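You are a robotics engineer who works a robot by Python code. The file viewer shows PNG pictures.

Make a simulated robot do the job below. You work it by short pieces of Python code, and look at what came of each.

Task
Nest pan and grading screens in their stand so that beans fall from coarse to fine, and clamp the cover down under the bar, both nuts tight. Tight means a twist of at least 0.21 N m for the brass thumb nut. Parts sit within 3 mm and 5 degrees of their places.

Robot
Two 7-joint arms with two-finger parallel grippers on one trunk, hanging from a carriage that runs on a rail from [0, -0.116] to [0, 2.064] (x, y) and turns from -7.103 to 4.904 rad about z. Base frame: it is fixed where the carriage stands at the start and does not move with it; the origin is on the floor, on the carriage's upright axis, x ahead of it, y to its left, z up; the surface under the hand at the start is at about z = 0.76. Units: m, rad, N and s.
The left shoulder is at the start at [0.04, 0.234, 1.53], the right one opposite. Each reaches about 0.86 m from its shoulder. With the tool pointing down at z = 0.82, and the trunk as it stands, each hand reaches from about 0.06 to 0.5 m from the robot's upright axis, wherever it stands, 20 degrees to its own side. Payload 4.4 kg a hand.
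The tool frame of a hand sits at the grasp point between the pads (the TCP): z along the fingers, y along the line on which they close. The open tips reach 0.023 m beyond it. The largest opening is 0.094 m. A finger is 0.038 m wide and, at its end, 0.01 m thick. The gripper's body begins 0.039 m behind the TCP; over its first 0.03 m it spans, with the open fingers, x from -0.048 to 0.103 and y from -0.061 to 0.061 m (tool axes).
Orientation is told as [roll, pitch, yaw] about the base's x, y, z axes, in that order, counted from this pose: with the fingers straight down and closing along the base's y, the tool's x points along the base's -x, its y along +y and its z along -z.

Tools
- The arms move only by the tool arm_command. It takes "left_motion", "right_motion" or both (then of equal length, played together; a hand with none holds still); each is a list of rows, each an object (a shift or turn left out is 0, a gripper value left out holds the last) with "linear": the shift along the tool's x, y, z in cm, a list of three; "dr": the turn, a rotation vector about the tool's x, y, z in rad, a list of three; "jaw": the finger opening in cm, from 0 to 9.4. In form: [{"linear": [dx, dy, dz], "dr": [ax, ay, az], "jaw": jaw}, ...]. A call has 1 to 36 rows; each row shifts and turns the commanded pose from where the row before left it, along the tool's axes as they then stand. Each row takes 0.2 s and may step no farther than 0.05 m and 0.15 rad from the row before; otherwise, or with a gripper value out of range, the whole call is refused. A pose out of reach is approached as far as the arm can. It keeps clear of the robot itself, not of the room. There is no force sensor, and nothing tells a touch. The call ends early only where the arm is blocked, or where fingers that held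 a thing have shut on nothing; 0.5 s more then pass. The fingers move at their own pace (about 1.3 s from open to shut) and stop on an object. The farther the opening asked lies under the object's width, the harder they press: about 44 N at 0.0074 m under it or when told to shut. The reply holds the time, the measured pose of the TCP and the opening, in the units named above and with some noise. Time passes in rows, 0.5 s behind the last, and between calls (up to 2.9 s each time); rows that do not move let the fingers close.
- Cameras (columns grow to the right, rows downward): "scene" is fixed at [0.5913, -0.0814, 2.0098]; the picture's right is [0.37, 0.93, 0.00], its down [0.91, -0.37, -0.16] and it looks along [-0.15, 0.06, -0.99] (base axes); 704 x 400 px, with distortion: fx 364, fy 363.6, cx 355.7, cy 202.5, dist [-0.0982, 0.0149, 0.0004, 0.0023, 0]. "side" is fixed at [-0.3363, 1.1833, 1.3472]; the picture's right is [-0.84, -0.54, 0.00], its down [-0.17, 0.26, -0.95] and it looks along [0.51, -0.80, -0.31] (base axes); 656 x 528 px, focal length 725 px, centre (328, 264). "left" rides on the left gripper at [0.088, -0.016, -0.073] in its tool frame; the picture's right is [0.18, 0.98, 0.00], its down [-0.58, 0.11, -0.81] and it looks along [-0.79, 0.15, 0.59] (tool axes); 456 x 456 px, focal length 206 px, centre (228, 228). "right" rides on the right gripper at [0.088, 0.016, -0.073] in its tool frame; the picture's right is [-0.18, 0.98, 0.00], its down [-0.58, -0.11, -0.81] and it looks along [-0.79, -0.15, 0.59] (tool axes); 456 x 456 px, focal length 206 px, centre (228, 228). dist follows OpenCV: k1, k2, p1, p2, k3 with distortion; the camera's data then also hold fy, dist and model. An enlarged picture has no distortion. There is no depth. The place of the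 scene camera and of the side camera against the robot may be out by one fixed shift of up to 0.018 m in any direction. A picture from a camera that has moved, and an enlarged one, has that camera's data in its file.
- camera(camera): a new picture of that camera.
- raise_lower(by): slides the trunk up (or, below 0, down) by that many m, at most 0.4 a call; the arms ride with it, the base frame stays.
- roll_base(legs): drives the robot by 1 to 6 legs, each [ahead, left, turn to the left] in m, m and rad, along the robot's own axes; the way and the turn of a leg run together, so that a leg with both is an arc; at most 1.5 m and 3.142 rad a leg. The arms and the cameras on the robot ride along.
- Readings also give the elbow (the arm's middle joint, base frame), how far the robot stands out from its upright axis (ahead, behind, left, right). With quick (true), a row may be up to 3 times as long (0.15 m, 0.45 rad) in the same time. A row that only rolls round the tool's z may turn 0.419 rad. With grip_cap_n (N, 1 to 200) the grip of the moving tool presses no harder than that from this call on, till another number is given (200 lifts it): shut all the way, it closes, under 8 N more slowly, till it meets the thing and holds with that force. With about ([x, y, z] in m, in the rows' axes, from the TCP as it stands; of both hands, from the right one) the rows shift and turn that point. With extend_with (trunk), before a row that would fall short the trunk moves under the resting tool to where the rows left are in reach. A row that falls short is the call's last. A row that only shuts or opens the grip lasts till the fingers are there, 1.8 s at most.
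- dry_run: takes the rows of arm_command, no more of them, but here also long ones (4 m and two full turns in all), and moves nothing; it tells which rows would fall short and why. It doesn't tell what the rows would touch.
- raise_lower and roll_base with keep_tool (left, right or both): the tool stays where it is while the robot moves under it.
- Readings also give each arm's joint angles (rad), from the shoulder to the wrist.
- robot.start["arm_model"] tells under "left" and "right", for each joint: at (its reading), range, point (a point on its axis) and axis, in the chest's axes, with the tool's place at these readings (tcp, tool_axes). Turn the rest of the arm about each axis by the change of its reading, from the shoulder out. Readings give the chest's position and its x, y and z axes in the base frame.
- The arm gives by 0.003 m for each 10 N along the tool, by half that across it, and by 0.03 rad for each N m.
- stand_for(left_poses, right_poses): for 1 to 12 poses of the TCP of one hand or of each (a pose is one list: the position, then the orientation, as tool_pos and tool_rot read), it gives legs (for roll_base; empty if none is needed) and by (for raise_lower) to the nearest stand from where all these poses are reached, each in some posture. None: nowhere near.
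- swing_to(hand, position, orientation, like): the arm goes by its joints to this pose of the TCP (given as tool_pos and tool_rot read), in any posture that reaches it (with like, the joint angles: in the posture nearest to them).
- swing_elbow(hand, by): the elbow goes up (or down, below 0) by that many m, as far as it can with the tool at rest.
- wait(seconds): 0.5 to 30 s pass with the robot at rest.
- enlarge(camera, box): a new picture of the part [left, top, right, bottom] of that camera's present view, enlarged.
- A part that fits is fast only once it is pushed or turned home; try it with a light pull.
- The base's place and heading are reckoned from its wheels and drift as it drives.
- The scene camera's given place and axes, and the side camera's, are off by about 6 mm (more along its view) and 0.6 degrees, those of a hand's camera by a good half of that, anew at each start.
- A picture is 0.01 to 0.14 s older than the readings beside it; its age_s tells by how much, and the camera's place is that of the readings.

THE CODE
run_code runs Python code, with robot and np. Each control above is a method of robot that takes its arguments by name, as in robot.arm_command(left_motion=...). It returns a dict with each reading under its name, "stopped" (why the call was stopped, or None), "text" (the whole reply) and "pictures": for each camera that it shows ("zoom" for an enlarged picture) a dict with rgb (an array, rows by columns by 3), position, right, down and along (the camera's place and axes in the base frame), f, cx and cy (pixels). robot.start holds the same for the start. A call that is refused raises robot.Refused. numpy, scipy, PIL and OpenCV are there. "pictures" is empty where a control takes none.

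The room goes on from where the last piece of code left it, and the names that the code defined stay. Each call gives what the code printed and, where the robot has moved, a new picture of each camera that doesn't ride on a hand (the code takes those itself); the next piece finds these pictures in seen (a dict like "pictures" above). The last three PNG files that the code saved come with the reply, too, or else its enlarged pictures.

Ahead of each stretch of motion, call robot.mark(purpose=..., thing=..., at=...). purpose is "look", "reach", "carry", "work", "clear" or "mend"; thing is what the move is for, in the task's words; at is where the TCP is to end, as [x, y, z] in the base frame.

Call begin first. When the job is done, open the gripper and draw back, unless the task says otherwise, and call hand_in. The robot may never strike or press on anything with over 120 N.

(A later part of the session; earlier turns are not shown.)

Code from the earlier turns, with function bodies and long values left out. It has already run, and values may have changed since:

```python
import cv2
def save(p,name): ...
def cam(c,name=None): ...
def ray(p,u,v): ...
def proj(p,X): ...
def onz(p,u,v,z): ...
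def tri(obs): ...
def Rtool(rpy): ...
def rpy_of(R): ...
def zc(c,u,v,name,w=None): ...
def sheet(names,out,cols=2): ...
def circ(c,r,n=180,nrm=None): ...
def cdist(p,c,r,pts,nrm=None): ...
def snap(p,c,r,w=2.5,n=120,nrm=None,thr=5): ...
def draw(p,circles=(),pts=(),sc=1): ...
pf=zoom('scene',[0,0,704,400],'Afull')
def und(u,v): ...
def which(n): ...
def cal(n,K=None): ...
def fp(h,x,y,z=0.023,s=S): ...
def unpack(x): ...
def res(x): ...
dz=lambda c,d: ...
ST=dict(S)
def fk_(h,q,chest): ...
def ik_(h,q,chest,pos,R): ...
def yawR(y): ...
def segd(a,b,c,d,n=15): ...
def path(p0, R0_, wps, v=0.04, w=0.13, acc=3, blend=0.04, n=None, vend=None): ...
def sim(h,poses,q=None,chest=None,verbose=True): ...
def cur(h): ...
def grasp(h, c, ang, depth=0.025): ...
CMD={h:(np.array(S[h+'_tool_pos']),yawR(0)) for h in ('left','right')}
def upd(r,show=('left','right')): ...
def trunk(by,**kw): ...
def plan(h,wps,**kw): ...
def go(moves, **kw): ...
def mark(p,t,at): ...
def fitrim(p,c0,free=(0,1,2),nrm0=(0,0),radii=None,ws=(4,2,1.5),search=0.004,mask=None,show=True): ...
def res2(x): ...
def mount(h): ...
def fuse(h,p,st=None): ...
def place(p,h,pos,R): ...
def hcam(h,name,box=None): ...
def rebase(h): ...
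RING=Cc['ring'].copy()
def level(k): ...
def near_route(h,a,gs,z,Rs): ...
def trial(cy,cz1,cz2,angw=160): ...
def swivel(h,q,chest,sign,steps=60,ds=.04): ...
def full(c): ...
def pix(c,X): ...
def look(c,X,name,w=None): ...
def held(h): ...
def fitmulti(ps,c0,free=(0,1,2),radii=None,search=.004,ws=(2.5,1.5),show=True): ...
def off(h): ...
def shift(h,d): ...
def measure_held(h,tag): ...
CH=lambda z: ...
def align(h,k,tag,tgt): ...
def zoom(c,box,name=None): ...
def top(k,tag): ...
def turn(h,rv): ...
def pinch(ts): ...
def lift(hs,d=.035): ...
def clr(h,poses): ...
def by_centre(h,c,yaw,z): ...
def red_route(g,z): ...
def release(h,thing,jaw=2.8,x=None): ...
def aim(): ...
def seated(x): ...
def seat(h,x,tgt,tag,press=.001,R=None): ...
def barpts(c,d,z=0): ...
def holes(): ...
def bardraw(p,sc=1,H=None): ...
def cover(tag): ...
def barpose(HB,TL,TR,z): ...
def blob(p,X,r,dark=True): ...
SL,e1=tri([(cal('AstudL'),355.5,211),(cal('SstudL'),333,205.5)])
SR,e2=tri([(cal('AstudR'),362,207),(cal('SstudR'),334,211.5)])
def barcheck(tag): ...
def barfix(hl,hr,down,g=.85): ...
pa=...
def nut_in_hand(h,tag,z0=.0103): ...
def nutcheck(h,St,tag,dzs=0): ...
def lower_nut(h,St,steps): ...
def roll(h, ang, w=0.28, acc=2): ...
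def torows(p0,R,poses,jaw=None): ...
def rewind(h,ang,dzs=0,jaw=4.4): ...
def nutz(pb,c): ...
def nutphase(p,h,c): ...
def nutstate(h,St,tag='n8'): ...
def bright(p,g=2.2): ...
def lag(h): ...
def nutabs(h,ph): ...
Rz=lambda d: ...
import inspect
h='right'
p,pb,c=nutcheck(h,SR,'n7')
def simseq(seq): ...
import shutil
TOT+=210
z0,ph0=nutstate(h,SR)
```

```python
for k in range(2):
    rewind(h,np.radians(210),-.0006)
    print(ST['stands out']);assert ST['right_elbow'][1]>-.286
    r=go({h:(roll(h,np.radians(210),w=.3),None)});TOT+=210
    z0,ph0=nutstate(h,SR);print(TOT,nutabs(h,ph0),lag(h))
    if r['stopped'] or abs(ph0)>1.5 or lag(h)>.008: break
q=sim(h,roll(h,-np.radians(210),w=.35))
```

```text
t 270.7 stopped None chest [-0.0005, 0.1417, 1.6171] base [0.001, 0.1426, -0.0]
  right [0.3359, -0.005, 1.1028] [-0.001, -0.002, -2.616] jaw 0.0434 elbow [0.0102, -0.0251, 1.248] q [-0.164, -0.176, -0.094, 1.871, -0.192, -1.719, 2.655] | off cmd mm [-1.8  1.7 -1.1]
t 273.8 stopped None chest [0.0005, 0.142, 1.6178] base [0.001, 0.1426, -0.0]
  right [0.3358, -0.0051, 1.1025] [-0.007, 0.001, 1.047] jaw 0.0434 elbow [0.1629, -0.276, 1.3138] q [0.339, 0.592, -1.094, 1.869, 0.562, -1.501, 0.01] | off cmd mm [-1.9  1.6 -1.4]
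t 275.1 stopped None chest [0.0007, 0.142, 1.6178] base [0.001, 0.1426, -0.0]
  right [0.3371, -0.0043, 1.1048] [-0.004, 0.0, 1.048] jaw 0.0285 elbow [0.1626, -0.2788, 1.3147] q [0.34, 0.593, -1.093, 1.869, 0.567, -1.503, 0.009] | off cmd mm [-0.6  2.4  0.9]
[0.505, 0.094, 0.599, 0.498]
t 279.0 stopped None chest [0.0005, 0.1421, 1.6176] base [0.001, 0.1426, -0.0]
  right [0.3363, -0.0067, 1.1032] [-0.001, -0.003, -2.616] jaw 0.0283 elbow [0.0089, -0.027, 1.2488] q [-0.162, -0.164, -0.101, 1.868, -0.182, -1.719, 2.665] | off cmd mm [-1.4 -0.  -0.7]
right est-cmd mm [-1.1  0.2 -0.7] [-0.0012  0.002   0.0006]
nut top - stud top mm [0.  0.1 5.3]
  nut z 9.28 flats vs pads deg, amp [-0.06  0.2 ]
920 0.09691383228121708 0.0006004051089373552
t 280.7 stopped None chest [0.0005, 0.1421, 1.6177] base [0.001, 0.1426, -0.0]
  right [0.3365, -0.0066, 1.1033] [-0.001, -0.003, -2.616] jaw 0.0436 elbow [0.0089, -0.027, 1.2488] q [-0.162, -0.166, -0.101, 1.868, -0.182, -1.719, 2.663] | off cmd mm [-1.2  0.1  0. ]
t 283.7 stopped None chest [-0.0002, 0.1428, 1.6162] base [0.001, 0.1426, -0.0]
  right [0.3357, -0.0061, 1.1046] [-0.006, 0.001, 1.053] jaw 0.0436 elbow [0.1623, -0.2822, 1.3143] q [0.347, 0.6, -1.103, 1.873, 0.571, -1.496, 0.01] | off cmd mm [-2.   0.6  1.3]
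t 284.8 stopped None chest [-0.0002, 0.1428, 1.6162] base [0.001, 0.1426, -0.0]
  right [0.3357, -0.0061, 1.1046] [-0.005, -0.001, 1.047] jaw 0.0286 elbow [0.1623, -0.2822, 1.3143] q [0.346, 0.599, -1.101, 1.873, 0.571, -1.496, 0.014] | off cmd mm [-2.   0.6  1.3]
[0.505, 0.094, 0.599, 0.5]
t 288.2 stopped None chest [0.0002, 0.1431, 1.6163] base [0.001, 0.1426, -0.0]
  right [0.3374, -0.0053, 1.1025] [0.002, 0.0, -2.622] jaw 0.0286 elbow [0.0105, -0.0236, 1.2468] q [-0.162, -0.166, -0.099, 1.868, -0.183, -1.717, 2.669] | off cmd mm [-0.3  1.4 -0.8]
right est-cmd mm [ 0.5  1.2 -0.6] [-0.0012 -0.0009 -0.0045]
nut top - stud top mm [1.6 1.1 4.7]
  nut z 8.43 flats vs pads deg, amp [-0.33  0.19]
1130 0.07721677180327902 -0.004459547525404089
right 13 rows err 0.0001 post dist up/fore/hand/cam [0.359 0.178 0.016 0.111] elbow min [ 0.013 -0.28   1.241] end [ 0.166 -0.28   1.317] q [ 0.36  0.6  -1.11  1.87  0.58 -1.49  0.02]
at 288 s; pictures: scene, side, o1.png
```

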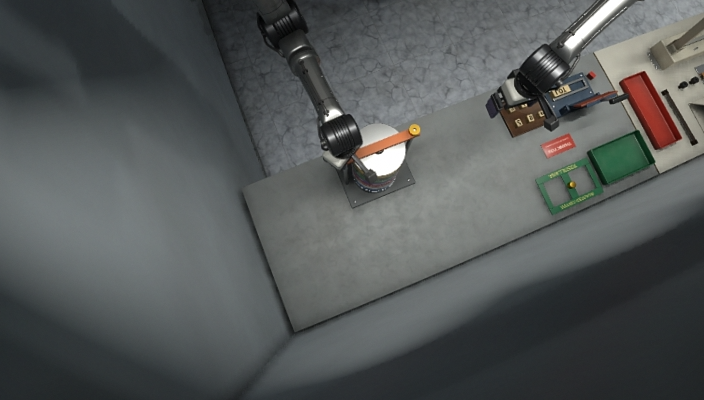

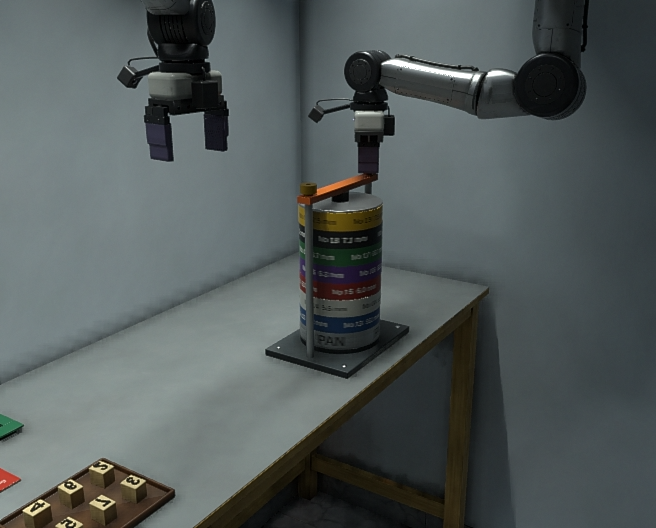

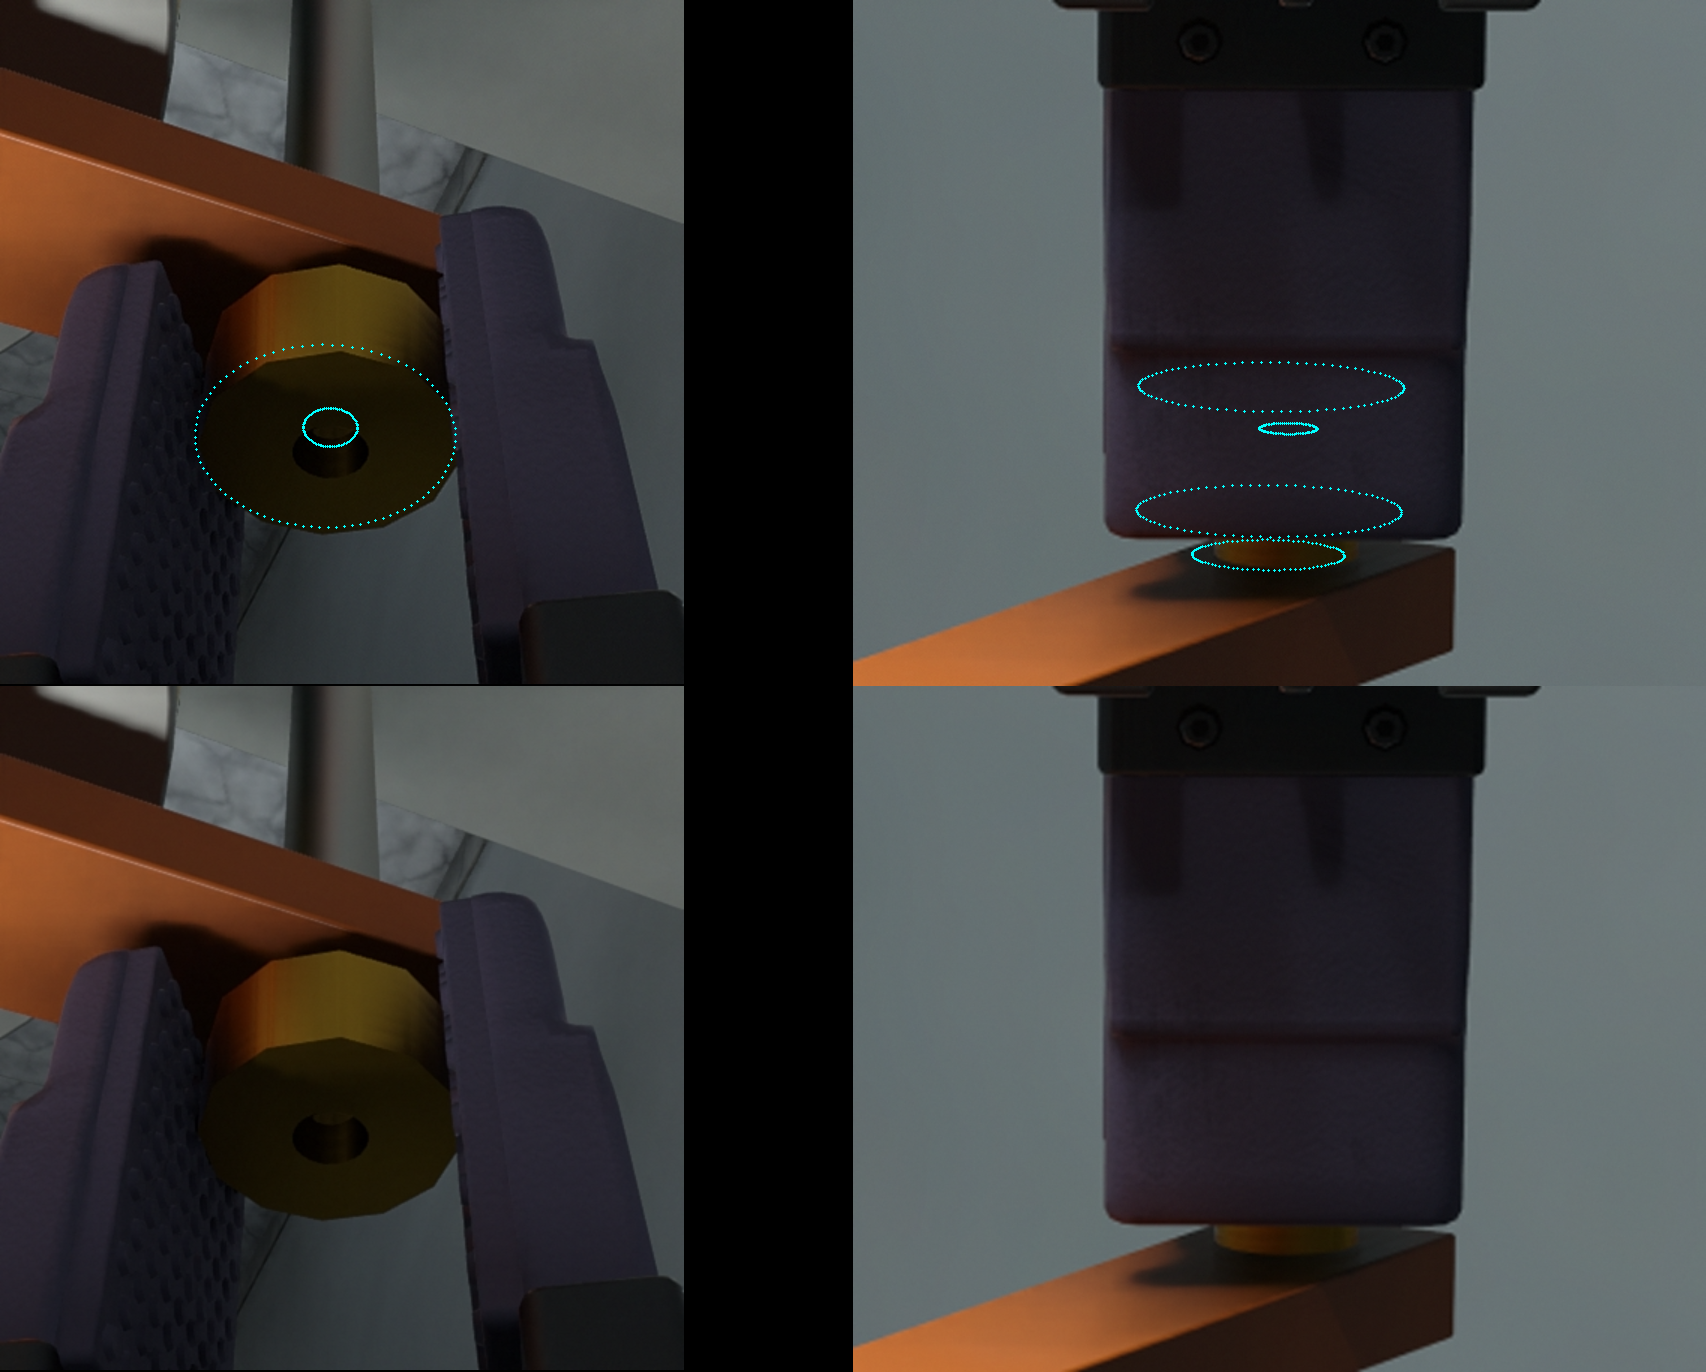

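```python
rewind(h,np.radians(210),-.0006)
print(ST['stands out']);assert ST['right_elbow'][1]>-.288
r=go({h:(roll(h,np.radians(210),w=.3),None)});TOT+=210
z0,ph0=nutstate(h,SR);print(TOT,nutabs(h,ph0),lag(h))
if not(r['stopped'] or abs(ph0)>1.5 or lag(h)>.008):
    rewind(h,np.radians(210),-.0006)
    print(ST['stands out'])
    r=go({h:(roll(h,np.radians(110),w=.25),None)});TOT+=110
    z0,ph0=nutstate(h,SR);print(TOT,nutabs(h,ph0),lag(h))
```

```text
t 289.0 stopped None chest [-0.0002, 0.1428, 1.6164] base [0.001, 0.1426, -0.0]
  right [0.3359, -0.0061, 1.1032] [0.003, 0.0, -2.616] jaw 0.0434 elbow [0.0103, -0.025, 1.2527] q [-0.164, -0.164, -0.101, 1.869, -0.182, -1.717, 2.663] | off cmd mm [-1.8  0.6  0.5]
t 292.1 stopped None chest [0.0005, 0.1432, 1.6163] base [0.001, 0.1426, -0.0]
  right [0.3373, -0.0054, 1.1044] [-0.004, 0.0, 1.049] jaw 0.0434 elbow [0.1642, -0.2776, 1.3167] q [0.351, 0.599, -1.107, 1.868, 0.572, -1.492, 0.014] | off cmd mm [-0.4  1.3  1.7]
t 293.2 stopped None chest [0.0005, 0.1432, 1.6163] base [0.001, 0.1427, -0.0]
  right [0.3372, -0.0054, 1.1042] [-0.004, 0.0, 1.049] jaw 0.0286 elbow [0.1642, -0.2776, 1.3167] q [0.349, 0.599, -1.107, 1.868, 0.572, -1.492, 0.014] | off cmd mm [-0.5  1.3  1.5]
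[0.505, 0.094, 0.599, 0.499]
t 296.6 stopped None chest [0.0006, 0.1434, 1.6162] base [0.001, 0.1427, -0.0]
  right [0.3372, -0.0055, 1.1023] [-0.001, -0.002, -2.622] jaw 0.0285 elbow [0.0111, -0.0285, 1.2484] q [-0.161, -0.157, -0.108, 1.864, -0.175, -1.719, 2.681] | off cmd mm [-0.5  1.2 -0.4]
right est-cmd mm [-0.7  1.  -0.9] [-0.001   0.0018 -0.0053]
nut top - stud top mm [0.4 1.  3.8]
  nut z 4.68 flats vs pads deg, amp [0.03 0.18]
1340 29.662389522299662 -0.0053013967611056515
t 297.5 stopped None chest [0.0005, 0.1431, 1.6161] base [0.001, 0.1426, -0.0]
  right [0.3366, -0.0067, 1.1026] [0.001, -0.003, -2.617] jaw 0.0436 elbow [0.0111, -0.0315, 1.2467] q [-0.162, -0.154, -0.108, 1.866, -0.173, -1.719, 2.676] | off cmd mm [-1.1 -0.   0.5]
t 300.5 stopped None chest [0.0004, 0.1431, 1.6158] base [0.001, 0.1426, -0.0]
  right [0.3356, -0.0052, 1.1025] [-0.002, 0.001, 1.054] jaw 0.0436 elbow [0.1659, -0.2786, 1.3151] q [0.354, 0.6, -1.114, 1.868, 0.574, -1.491, 0.016] | off cmd mm [-2.1  1.5  0.4]
t 301.8 stopped None chest [0.0007, 0.1431, 1.6158] base [0.001, 0.1426, -0.0]
  right [0.336, -0.0054, 1.1026] [-0.005, 0.001, 1.047] jaw 0.0285 elbow [0.1651, -0.281, 1.314] q [0.353, 0.599, -1.112, 1.868, 0.572, -1.491, 0.021] | off cmd mm [-1.7  1.3  0.5]
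[0.505, 0.094, 0.599, 0.5]
t 304.3 stopped None chest [0.0006, 0.1433, 1.6163] base [0.001, 0.1427, -0.0]
  right [0.3363, -0.0064, 1.1029] [-0.004, -0.001, -0.866] jaw 0.0286 elbow [0.0694, -0.1975, 1.2541] q [0.012, 0.325, -0.59, 1.864, 0.276, -1.686, 1.51] | off cmd mm [-1.4  0.3  0.8]
right est-cmd mm [-1.   1.2 -0.3] [-0.0034  0.0013  0.0072]
nut top - stud top mm [0.4 1.  3.8]
  nut z 3.84 flats vs pads deg, amp [-0.04  0.19]
1450 10.454766870155055 0.007244406520713136
at 304 s; pictures: scene, side, o1.png
```

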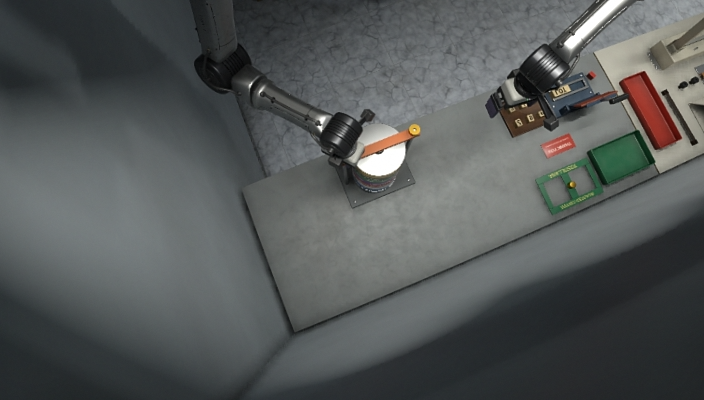

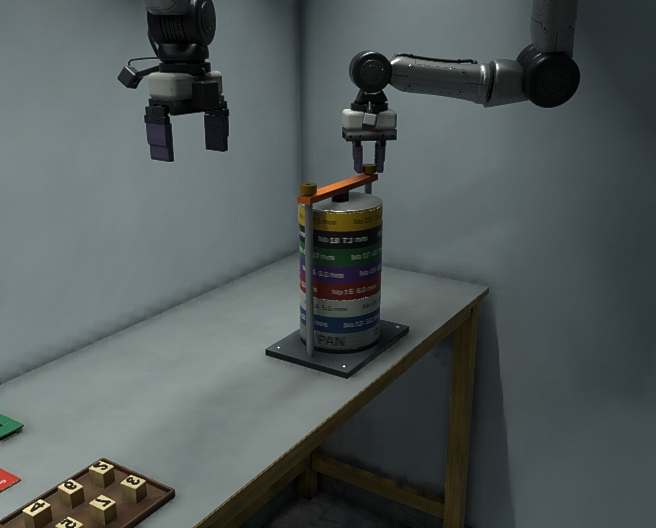

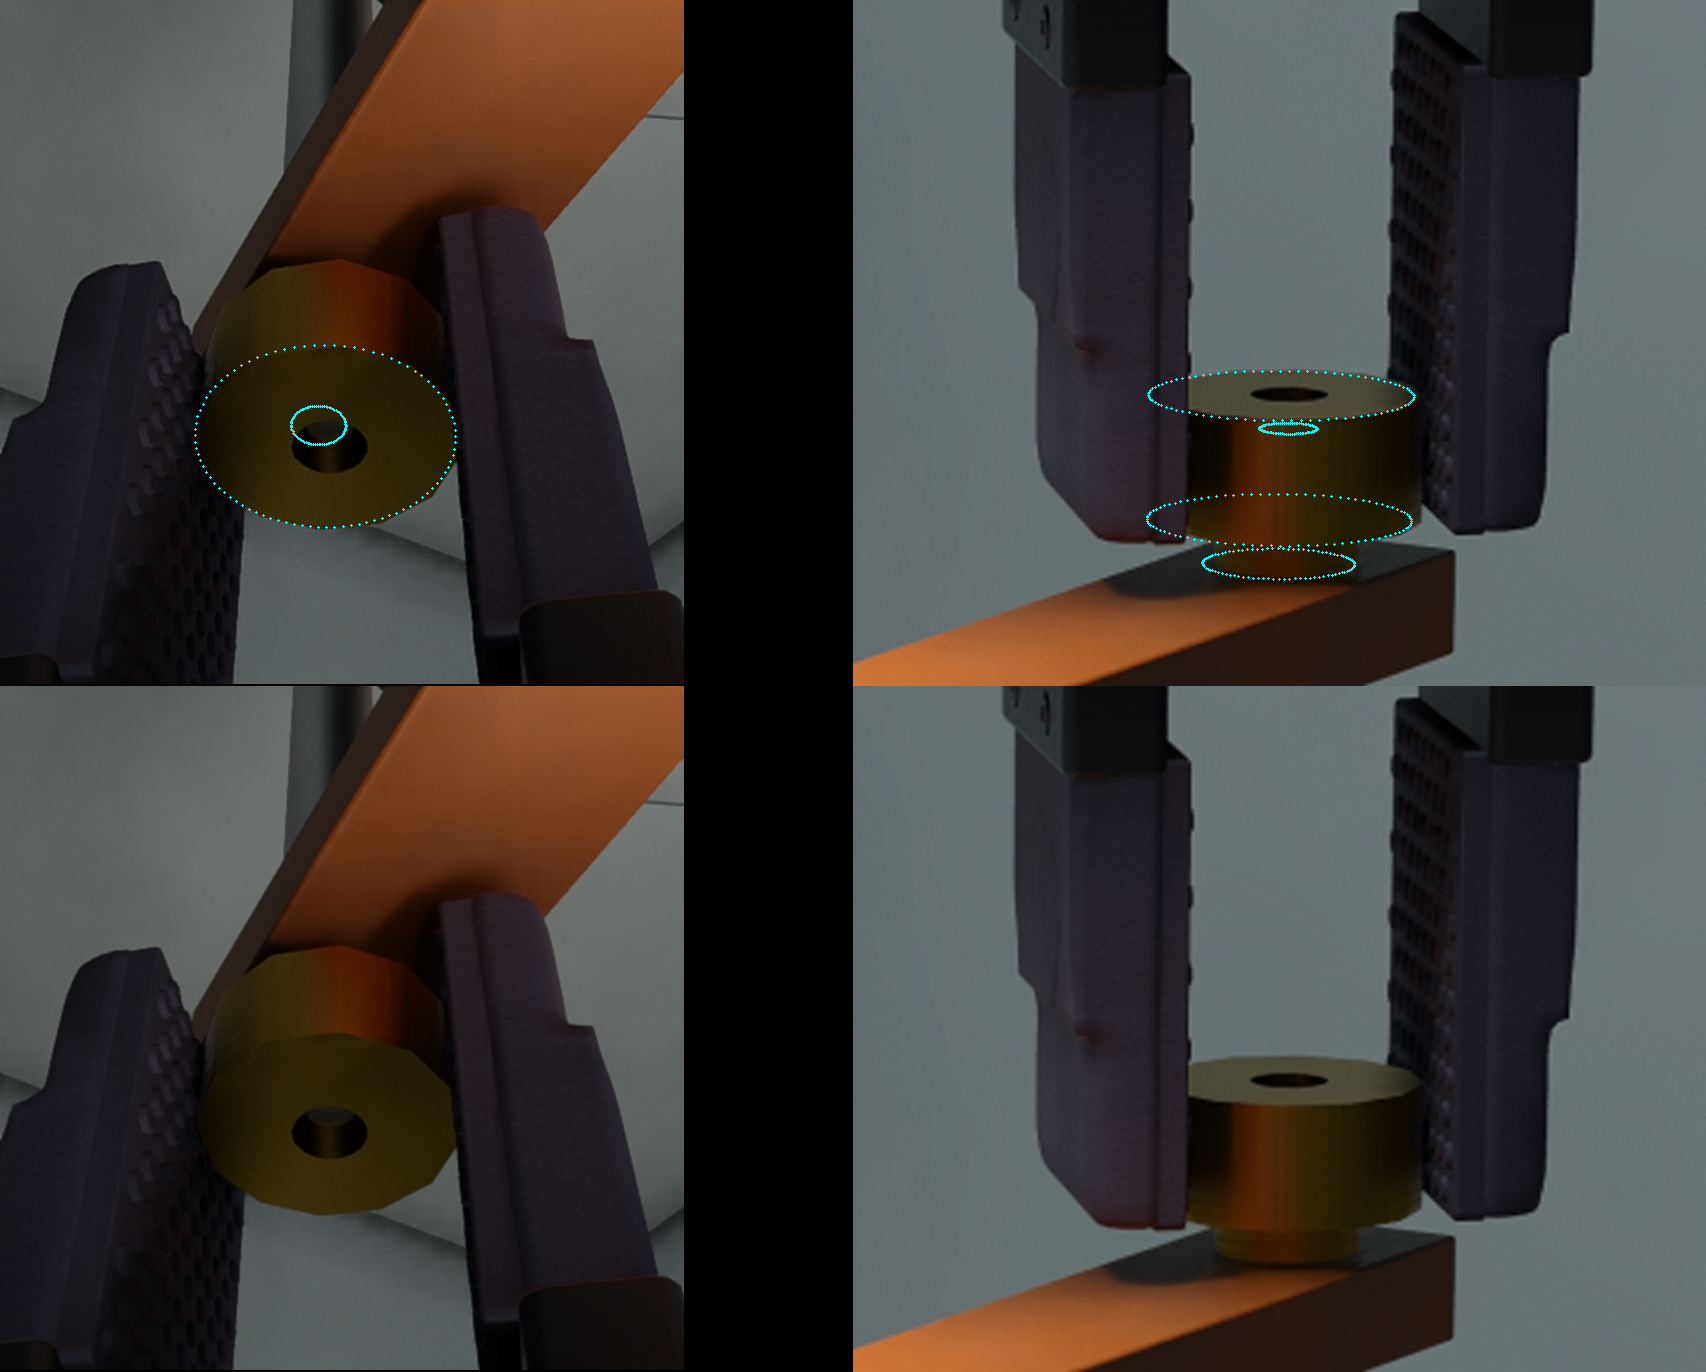

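```python
r=go({h:(roll(h,np.radians(14),w=.06,acc=1),None)});TOT+=14
z0,ph0=nutstate(h,SR);print(TOT,nutabs(h,ph0),lag(h))
```

```text
t 305.8 stopped None chest [0.0006, 0.1433, 1.6163] base [0.001, 0.1427, -0.0]
  right [0.3365, -0.0065, 1.1028] [0.0, 0.001, -1.104] jaw 0.0285 elbow [0.0598, -0.1762, 1.2498] q [-0.026, 0.267, -0.517, 1.864, 0.222, -1.703, 1.672] | off cmd mm [-1.2  0.2  0.7]
right est-cmd mm [-0.8  1.1 -0.3] [0.0012 0.0011 0.0134]
nut top - stud top mm [0.6 1.  3.9]
  nut z 3.85 flats vs pads deg, amp [-1.68  0.2 ]
1464 28.448299956131407 0.013368292729131367
at 306 s; pictures: scene, side, o1.png
```

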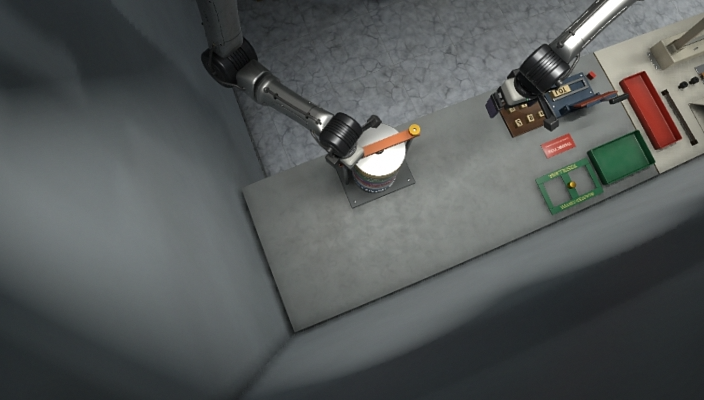

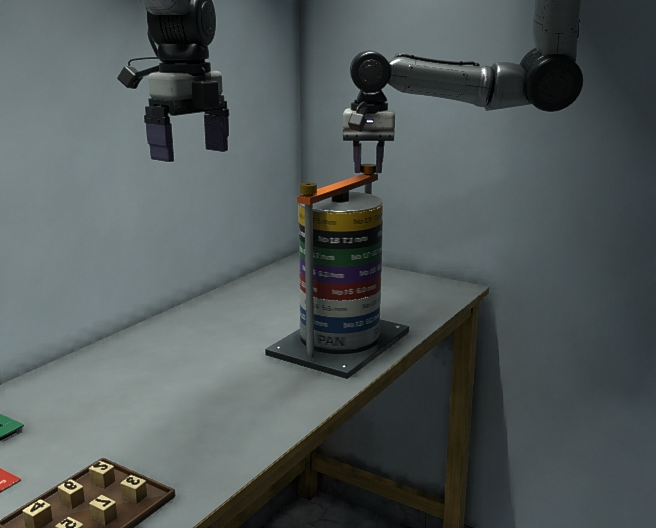

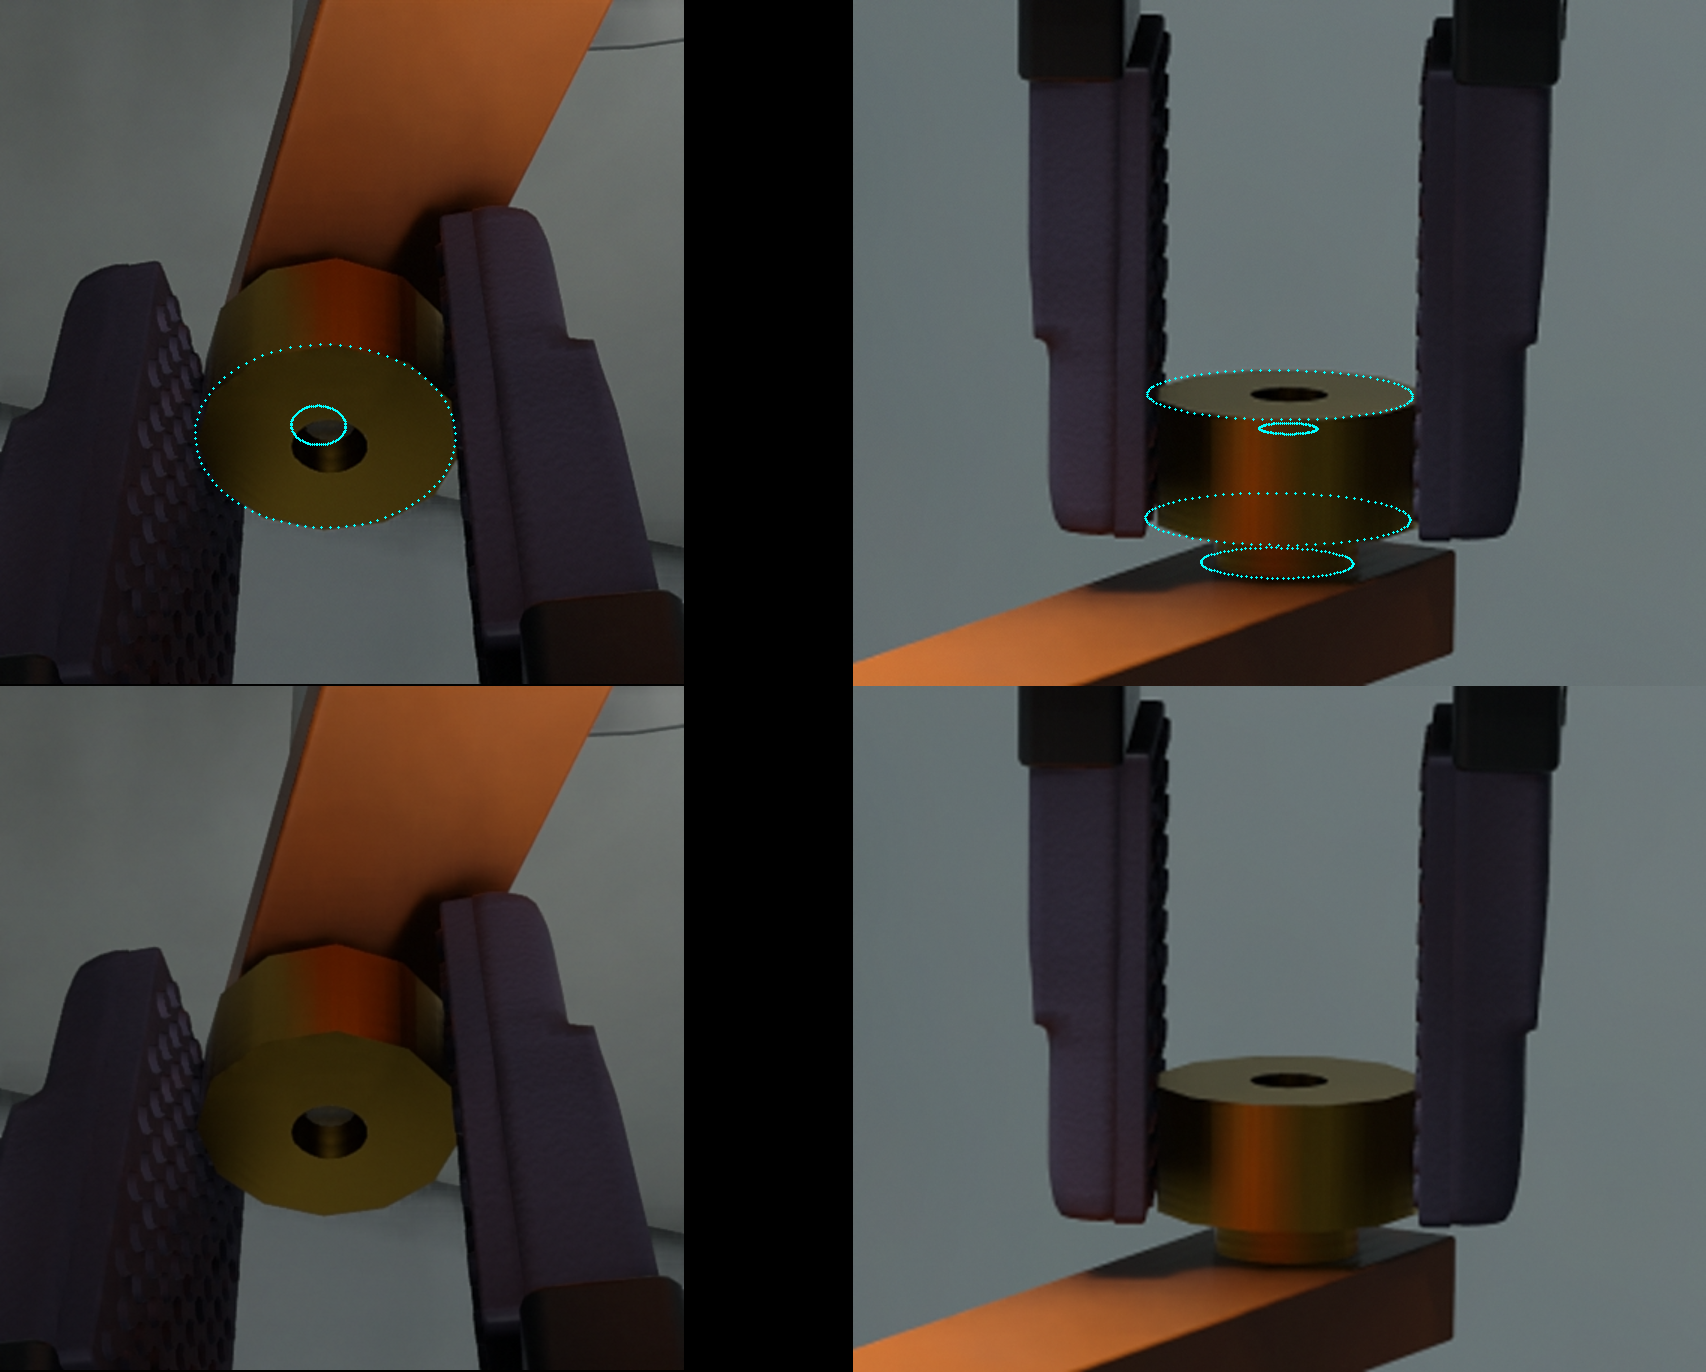

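```python
ps=roll(h,np.radians(2),w=.02,acc=1)
r=go({h:([CMD[h]]+ps,{0:0})},grip_cap_n=35);TOT+=2
z0,ph0=nutstate(h,SR);print(TOT,nutabs(h,ph0),lag(h))
```

```text
t 306.7 stopped None chest [0.0006, 0.1435, 1.6162] base [0.001, 0.1427, -0.0]
  right [0.3365, -0.0066, 1.1029] [0.002, 0.003, -1.132] jaw 0.0285 elbow [0.0557, -0.1726, 1.2512] q [-0.031, 0.26, -0.508, 1.864, 0.215, -1.703, 1.691] | off cmd mm [-1.2  0.1  0.8]
right est-cmd mm [-1.2  1.1 -0. ] [ 0.003  -0.      0.0194]
nut top - stud top mm [0.2 1.  4.1]
  nut z 3.83 flats vs pads deg, amp [-2.09  0.19]
1466 27.197175278292853 0.019393081602353215
at 307 s; pictures: scene, side, o1.png
```

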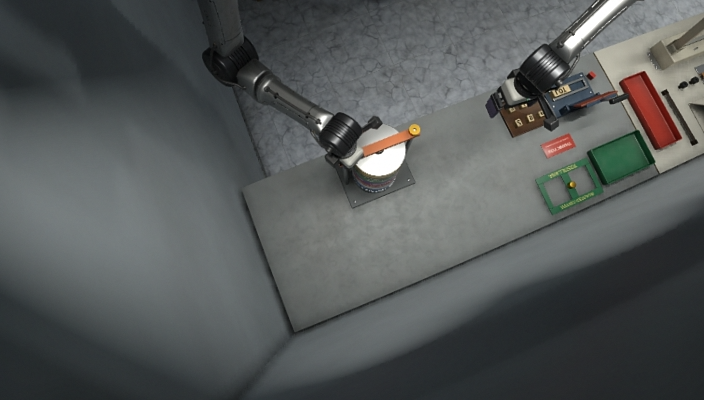

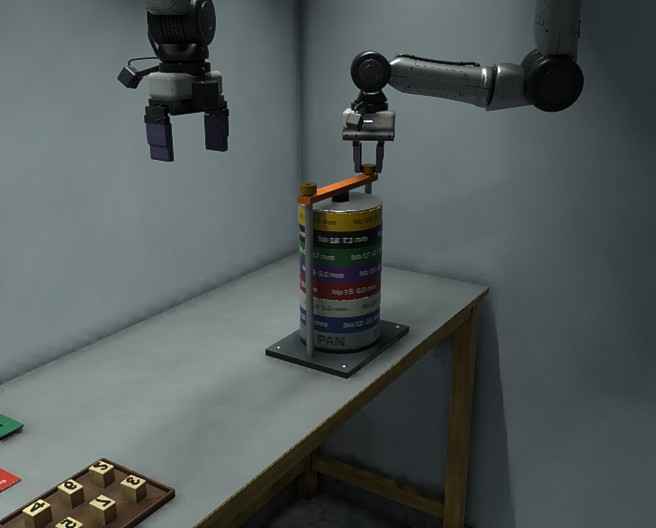

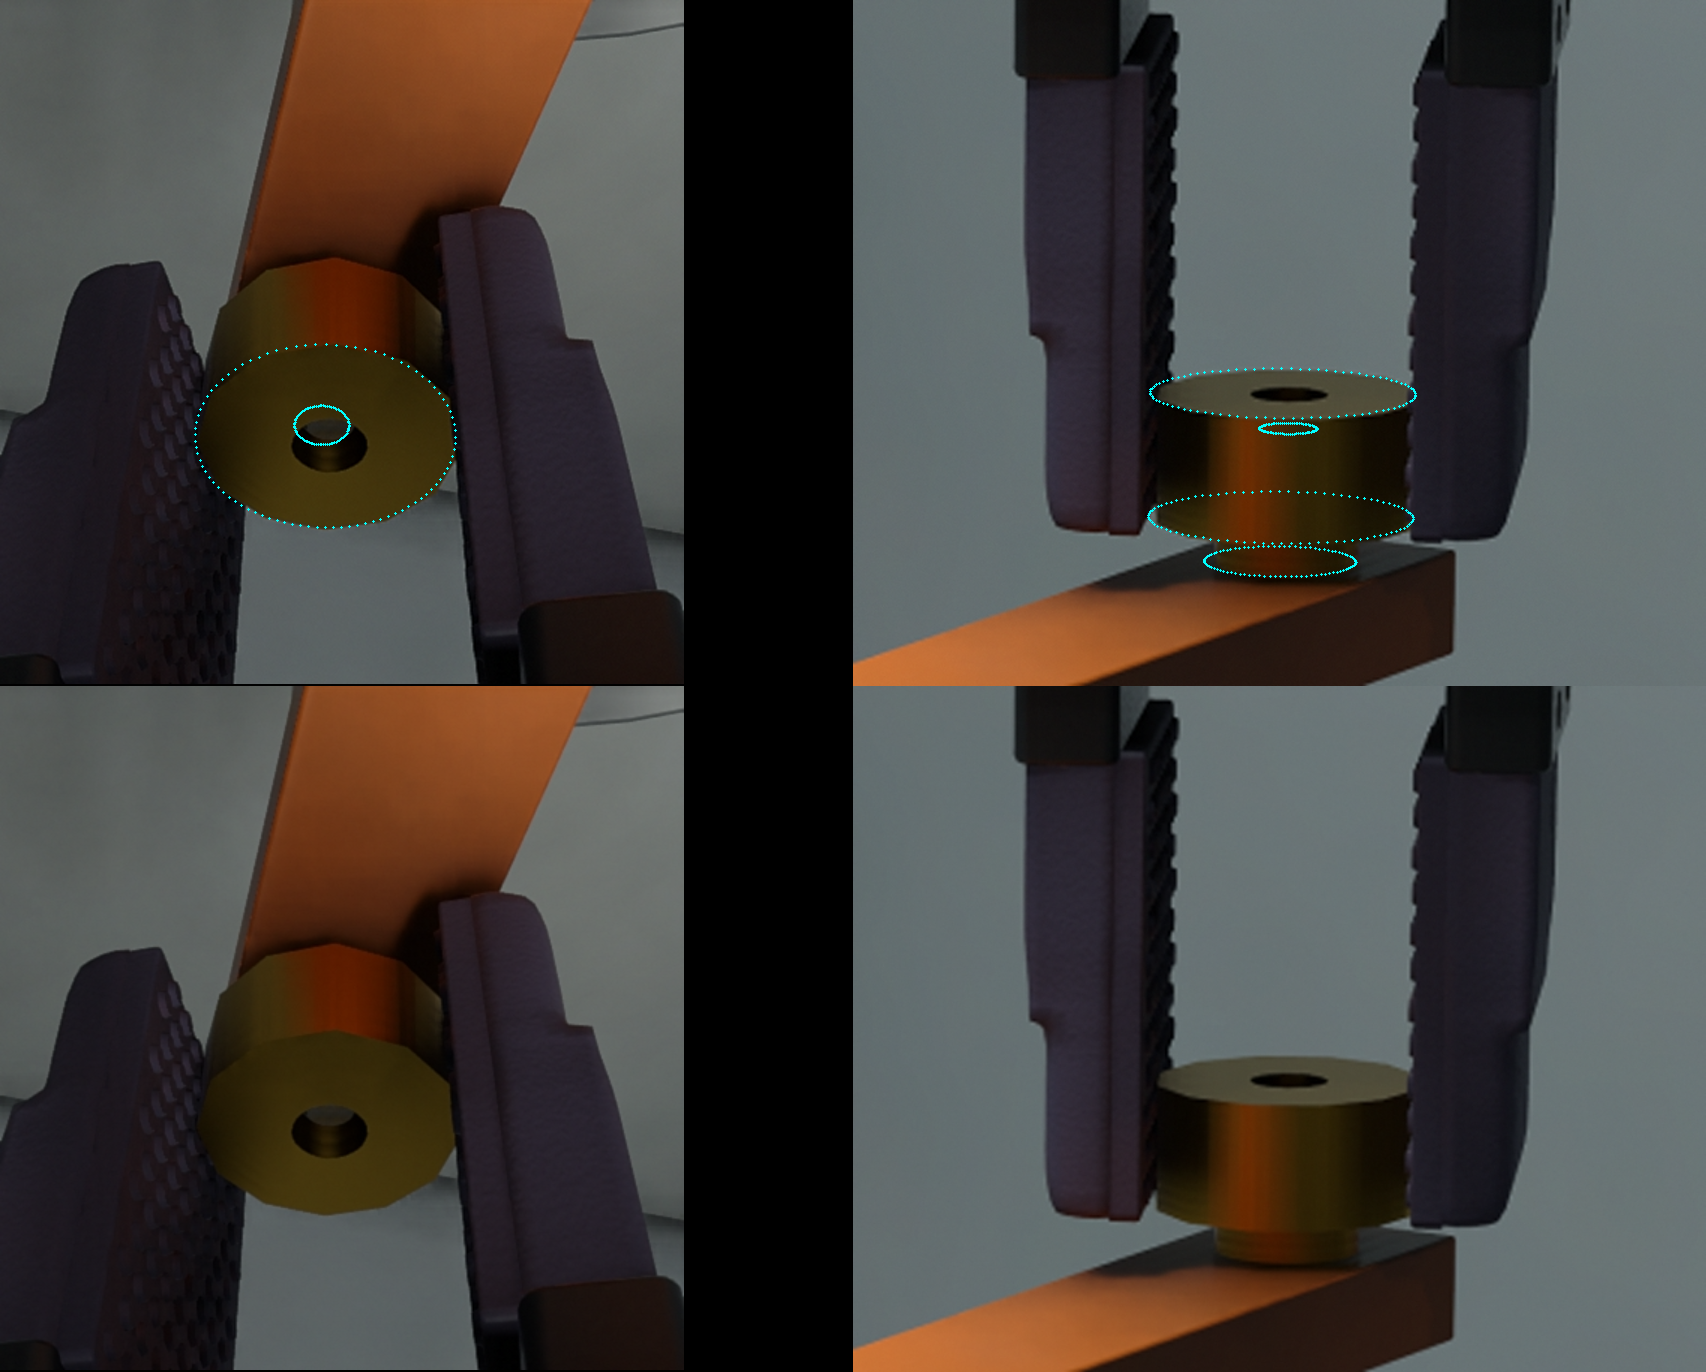

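```python
p0=CMD[h][0];endp=p0+np.array([.02,-.09,.10])
ps=plan(h,[(dz(p0,.05),None),(endp,None)],v=.03)
q=sim(h,ps);print(robot.dry_run(right_motion=torows(*CMD[h],ps,None))['text'])
_,_,pts_,_=fk_(h,q,np.array(ST['chest position']));assert pts_[3][1]>-.27
mark('clear','brass thumb nut',endp)
r=go({h:([CMD[h]],4.6)});assert r['right_grip_width']>.04
p=hcam(h,'Rrel',[158,110,298,250]);off(h);print('lag when free',lag(h))
r=go({h:(ps,{1:9.4})})
pa=look('side',dz(SR,-.005),'Sf1',50);pb=look('side',dz(SL,-.005),'Sf2',50);pc=look('side',np.r_[RING[:2],.93],'Sf3',220);pd=look('scene',np.r_[RING[:2],1.0],'Cf',120)
print('nut z R,L',(nutz(pa,dz(SR+[.0003,.0002,0],.0038))-SR[2])*1000,(nutz(pb,dz(SL+[.0003,.0002,0],.0038))-SL[2])*1000)
pe=hcam('right','Rf');pf=hcam('left','Lf')
sheet([cv2.resize(x['rgb'],None,fx=560/x['rgb'].shape[0],fy=560/x['rgb'].shape[0]) for x in (pa,pb,pc,pd,pe,pf)],'o1',2)
```

```text
right 8 rows err 0.0001 post dist up/fore/hand/cam [0.362 0.184 0.022 0.117] elbow min [ 0.057 -0.229  1.25 ] end [ 0.074 -0.229  1.268] q [ 0.01  0.4  -0.29  2.1   0.42 -1.96  1.63]
every row is in reach
t 307.5 stopped None chest [0.0005, 0.1432, 1.6163] base [0.001, 0.1426, -0.0]
  right [0.3361, -0.0061, 1.1022] [0.002, 0.004, -1.152] jaw 0.0464 elbow [0.0539, -0.1747, 1.252] q [-0.035, 0.258, -0.501, 1.866, 0.213, -1.705, 1.703] | off cmd mm [-1.6  0.6  0.1]
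right est-cmd mm [-1.7  0.6 -0.2] [ 0.003   0.0002 -0.0002]
lag when free -0.00024966489188321493
t 309.6 stopped None chest [0.0005, 0.1432, 1.616] base [0.001, 0.1427, -0.0]
  right [0.3555, -0.0962, 1.2024] [0.004, 0.006, -1.152] jaw 0.0939 elbow [0.0771, -0.2418, 1.2721] q [0.017, 0.429, -0.318, 2.101, 0.447, -1.937, 1.665] | off cmd mm [-2.2  0.5  0.3]
Traceback (most recent call last):
  File "code90", line 9, in <module>
    pa=look('side',dz(SR,-.005),'Sf1',50);pb=look('side',dz(SL,-.005),'Sf2',50);pc=look('side',np.r_[RING[:2],.93],'Sf3',220);pd=look('scene',np.r_[RING[:2],1.0],'Cf',120)
                                                                                                                                 ~~~~^^^^^^^^^^^^^^^^^^^^^^^^^^^^^^^^^^^^^^
  File "code23", line 9, in look
    def look(c,X,name,w=None): zc(c,*pix(c,X),name,w);return cal(name)
                                                             ~~~^^^^^^
  File "code10", line 6, in cal
    p=P[n]; k=(K or CAL)[which(n)]
                         ~~~~~^^^
  File "code10", line 4, in which
    def which(n): return {'A':'scene','S':'side','L':'left','R':'right'}[n[0]]
                         ~~~~~~~~~~~~~~~~~~~~~~~~~~~~~~~~~~~~~~~~~~~~~~~^^^^^^
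KeyError: 'C'
at 310 s; pictures: scene, side, 539_zoom.png, 540_zoom.png, 541_zoom.png
```

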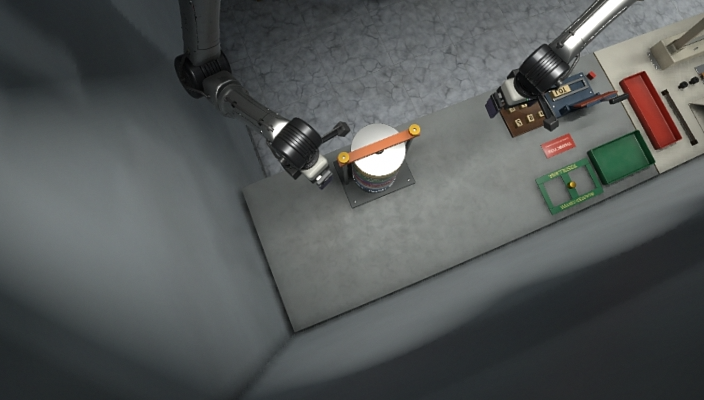

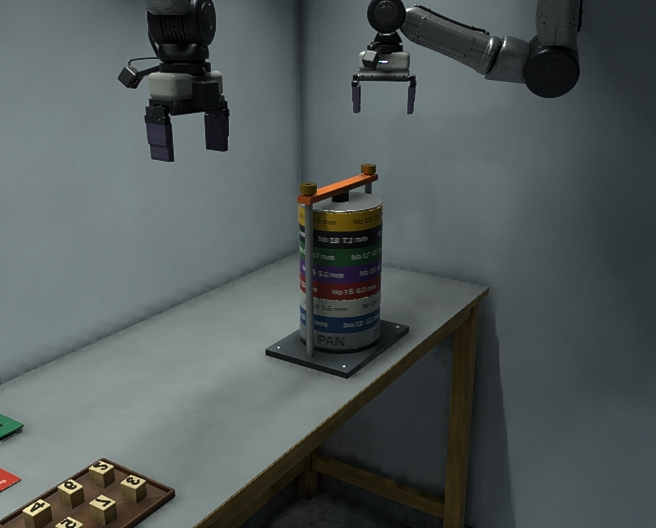

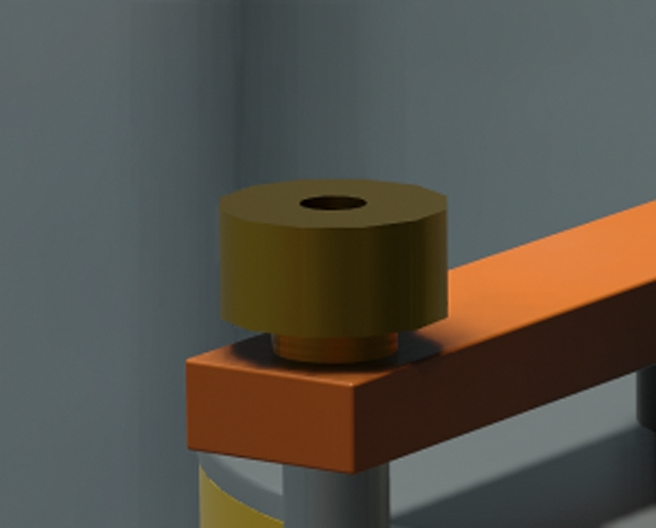

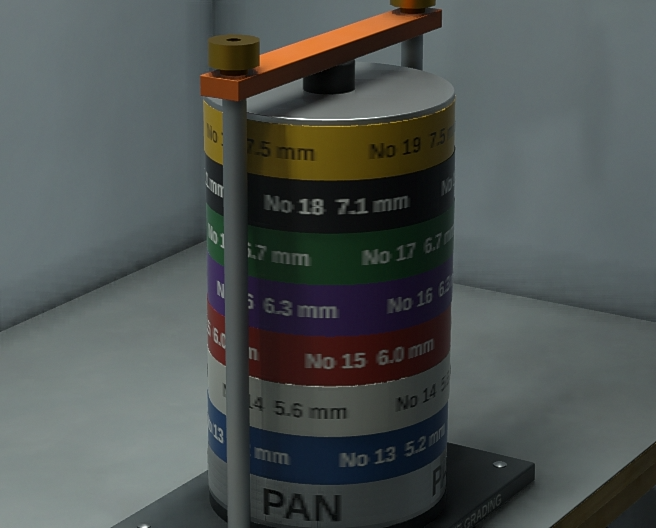

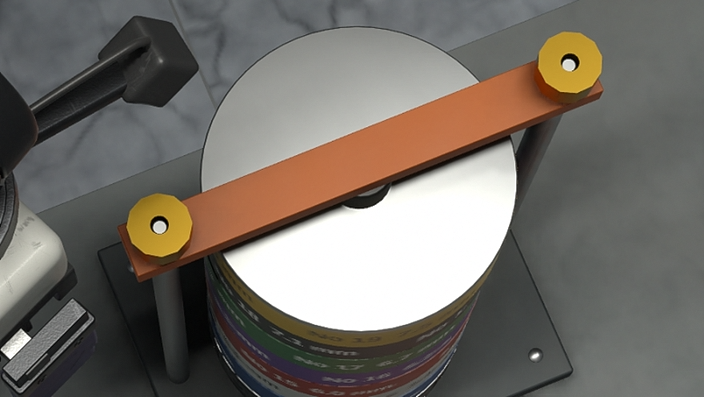

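```python
print('nut z R,L',(nutz(pa,dz(SR+[.0003,.0002,0],.0038))-SR[2])*1000,(nutz(pb,dz(SL+[.0003,.0002,0],.0038))-SL[2])*1000)
pe=hcam('right','Rf');pf=look('side',np.r_[RING[:2],1.05],'Sf4',110)
sheet([cv2.resize(x['rgb'],None,fx=560/x['rgb'].shape[0],fy=560/x['rgb'].shape[0]) for x in (pa,pb,pe,pf)],'o1',2)
```

```text
nut z R,L 3.850000000008569 3.600000000008041
at 310 s; pictures: o1.png
```

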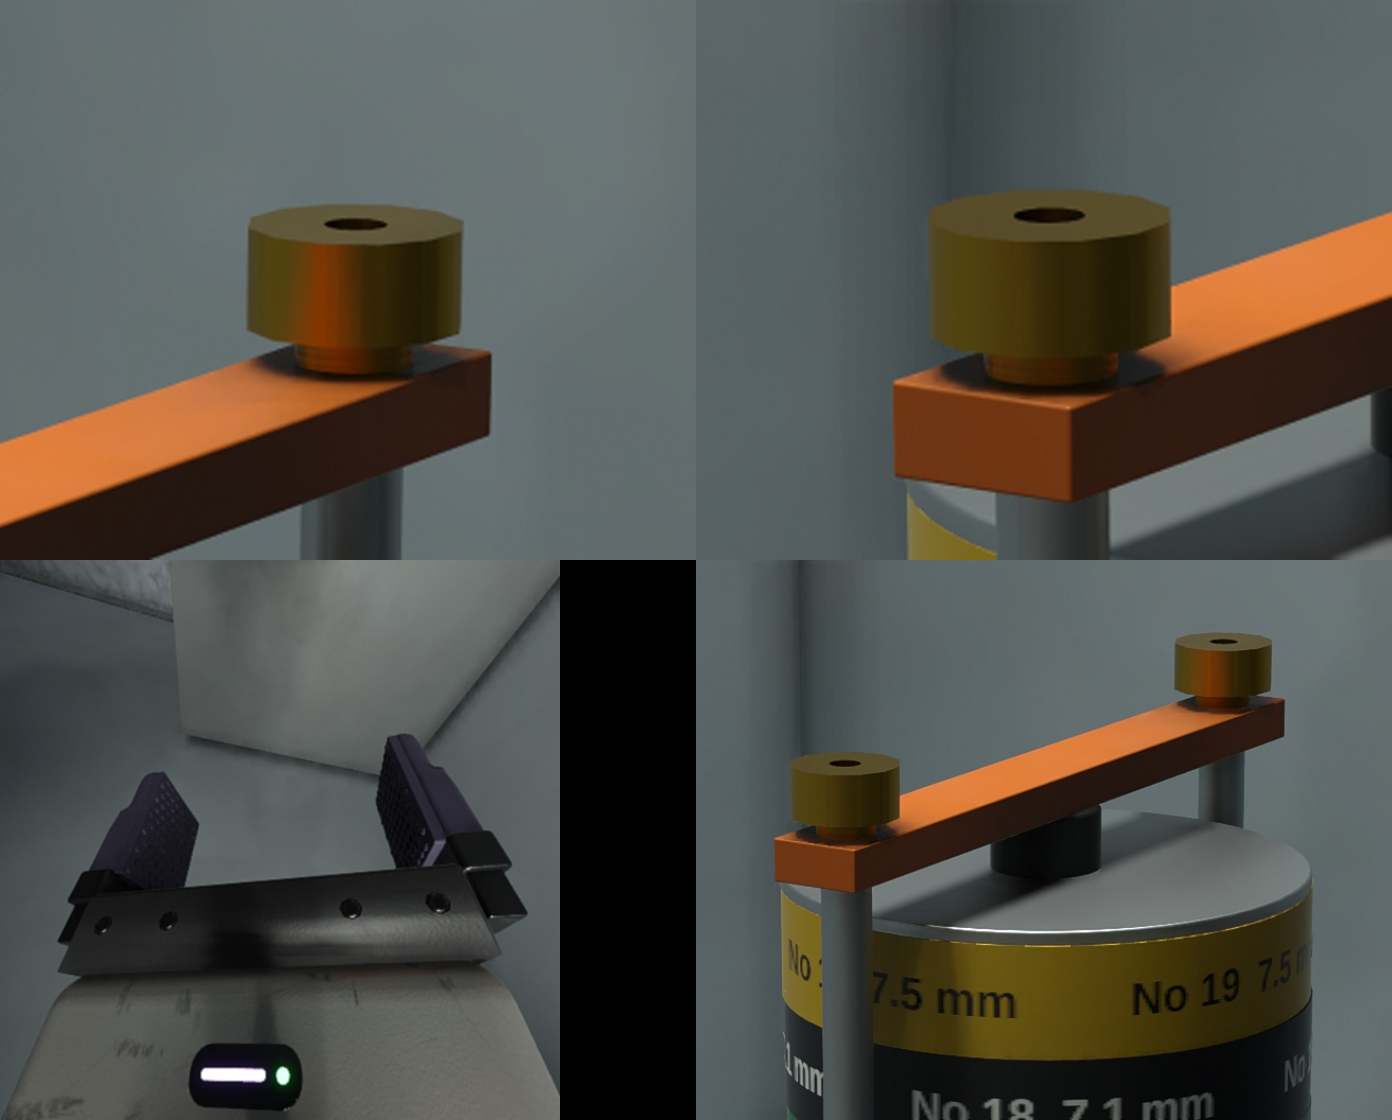

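Request:
hand_in()

```text
Handed in.
```

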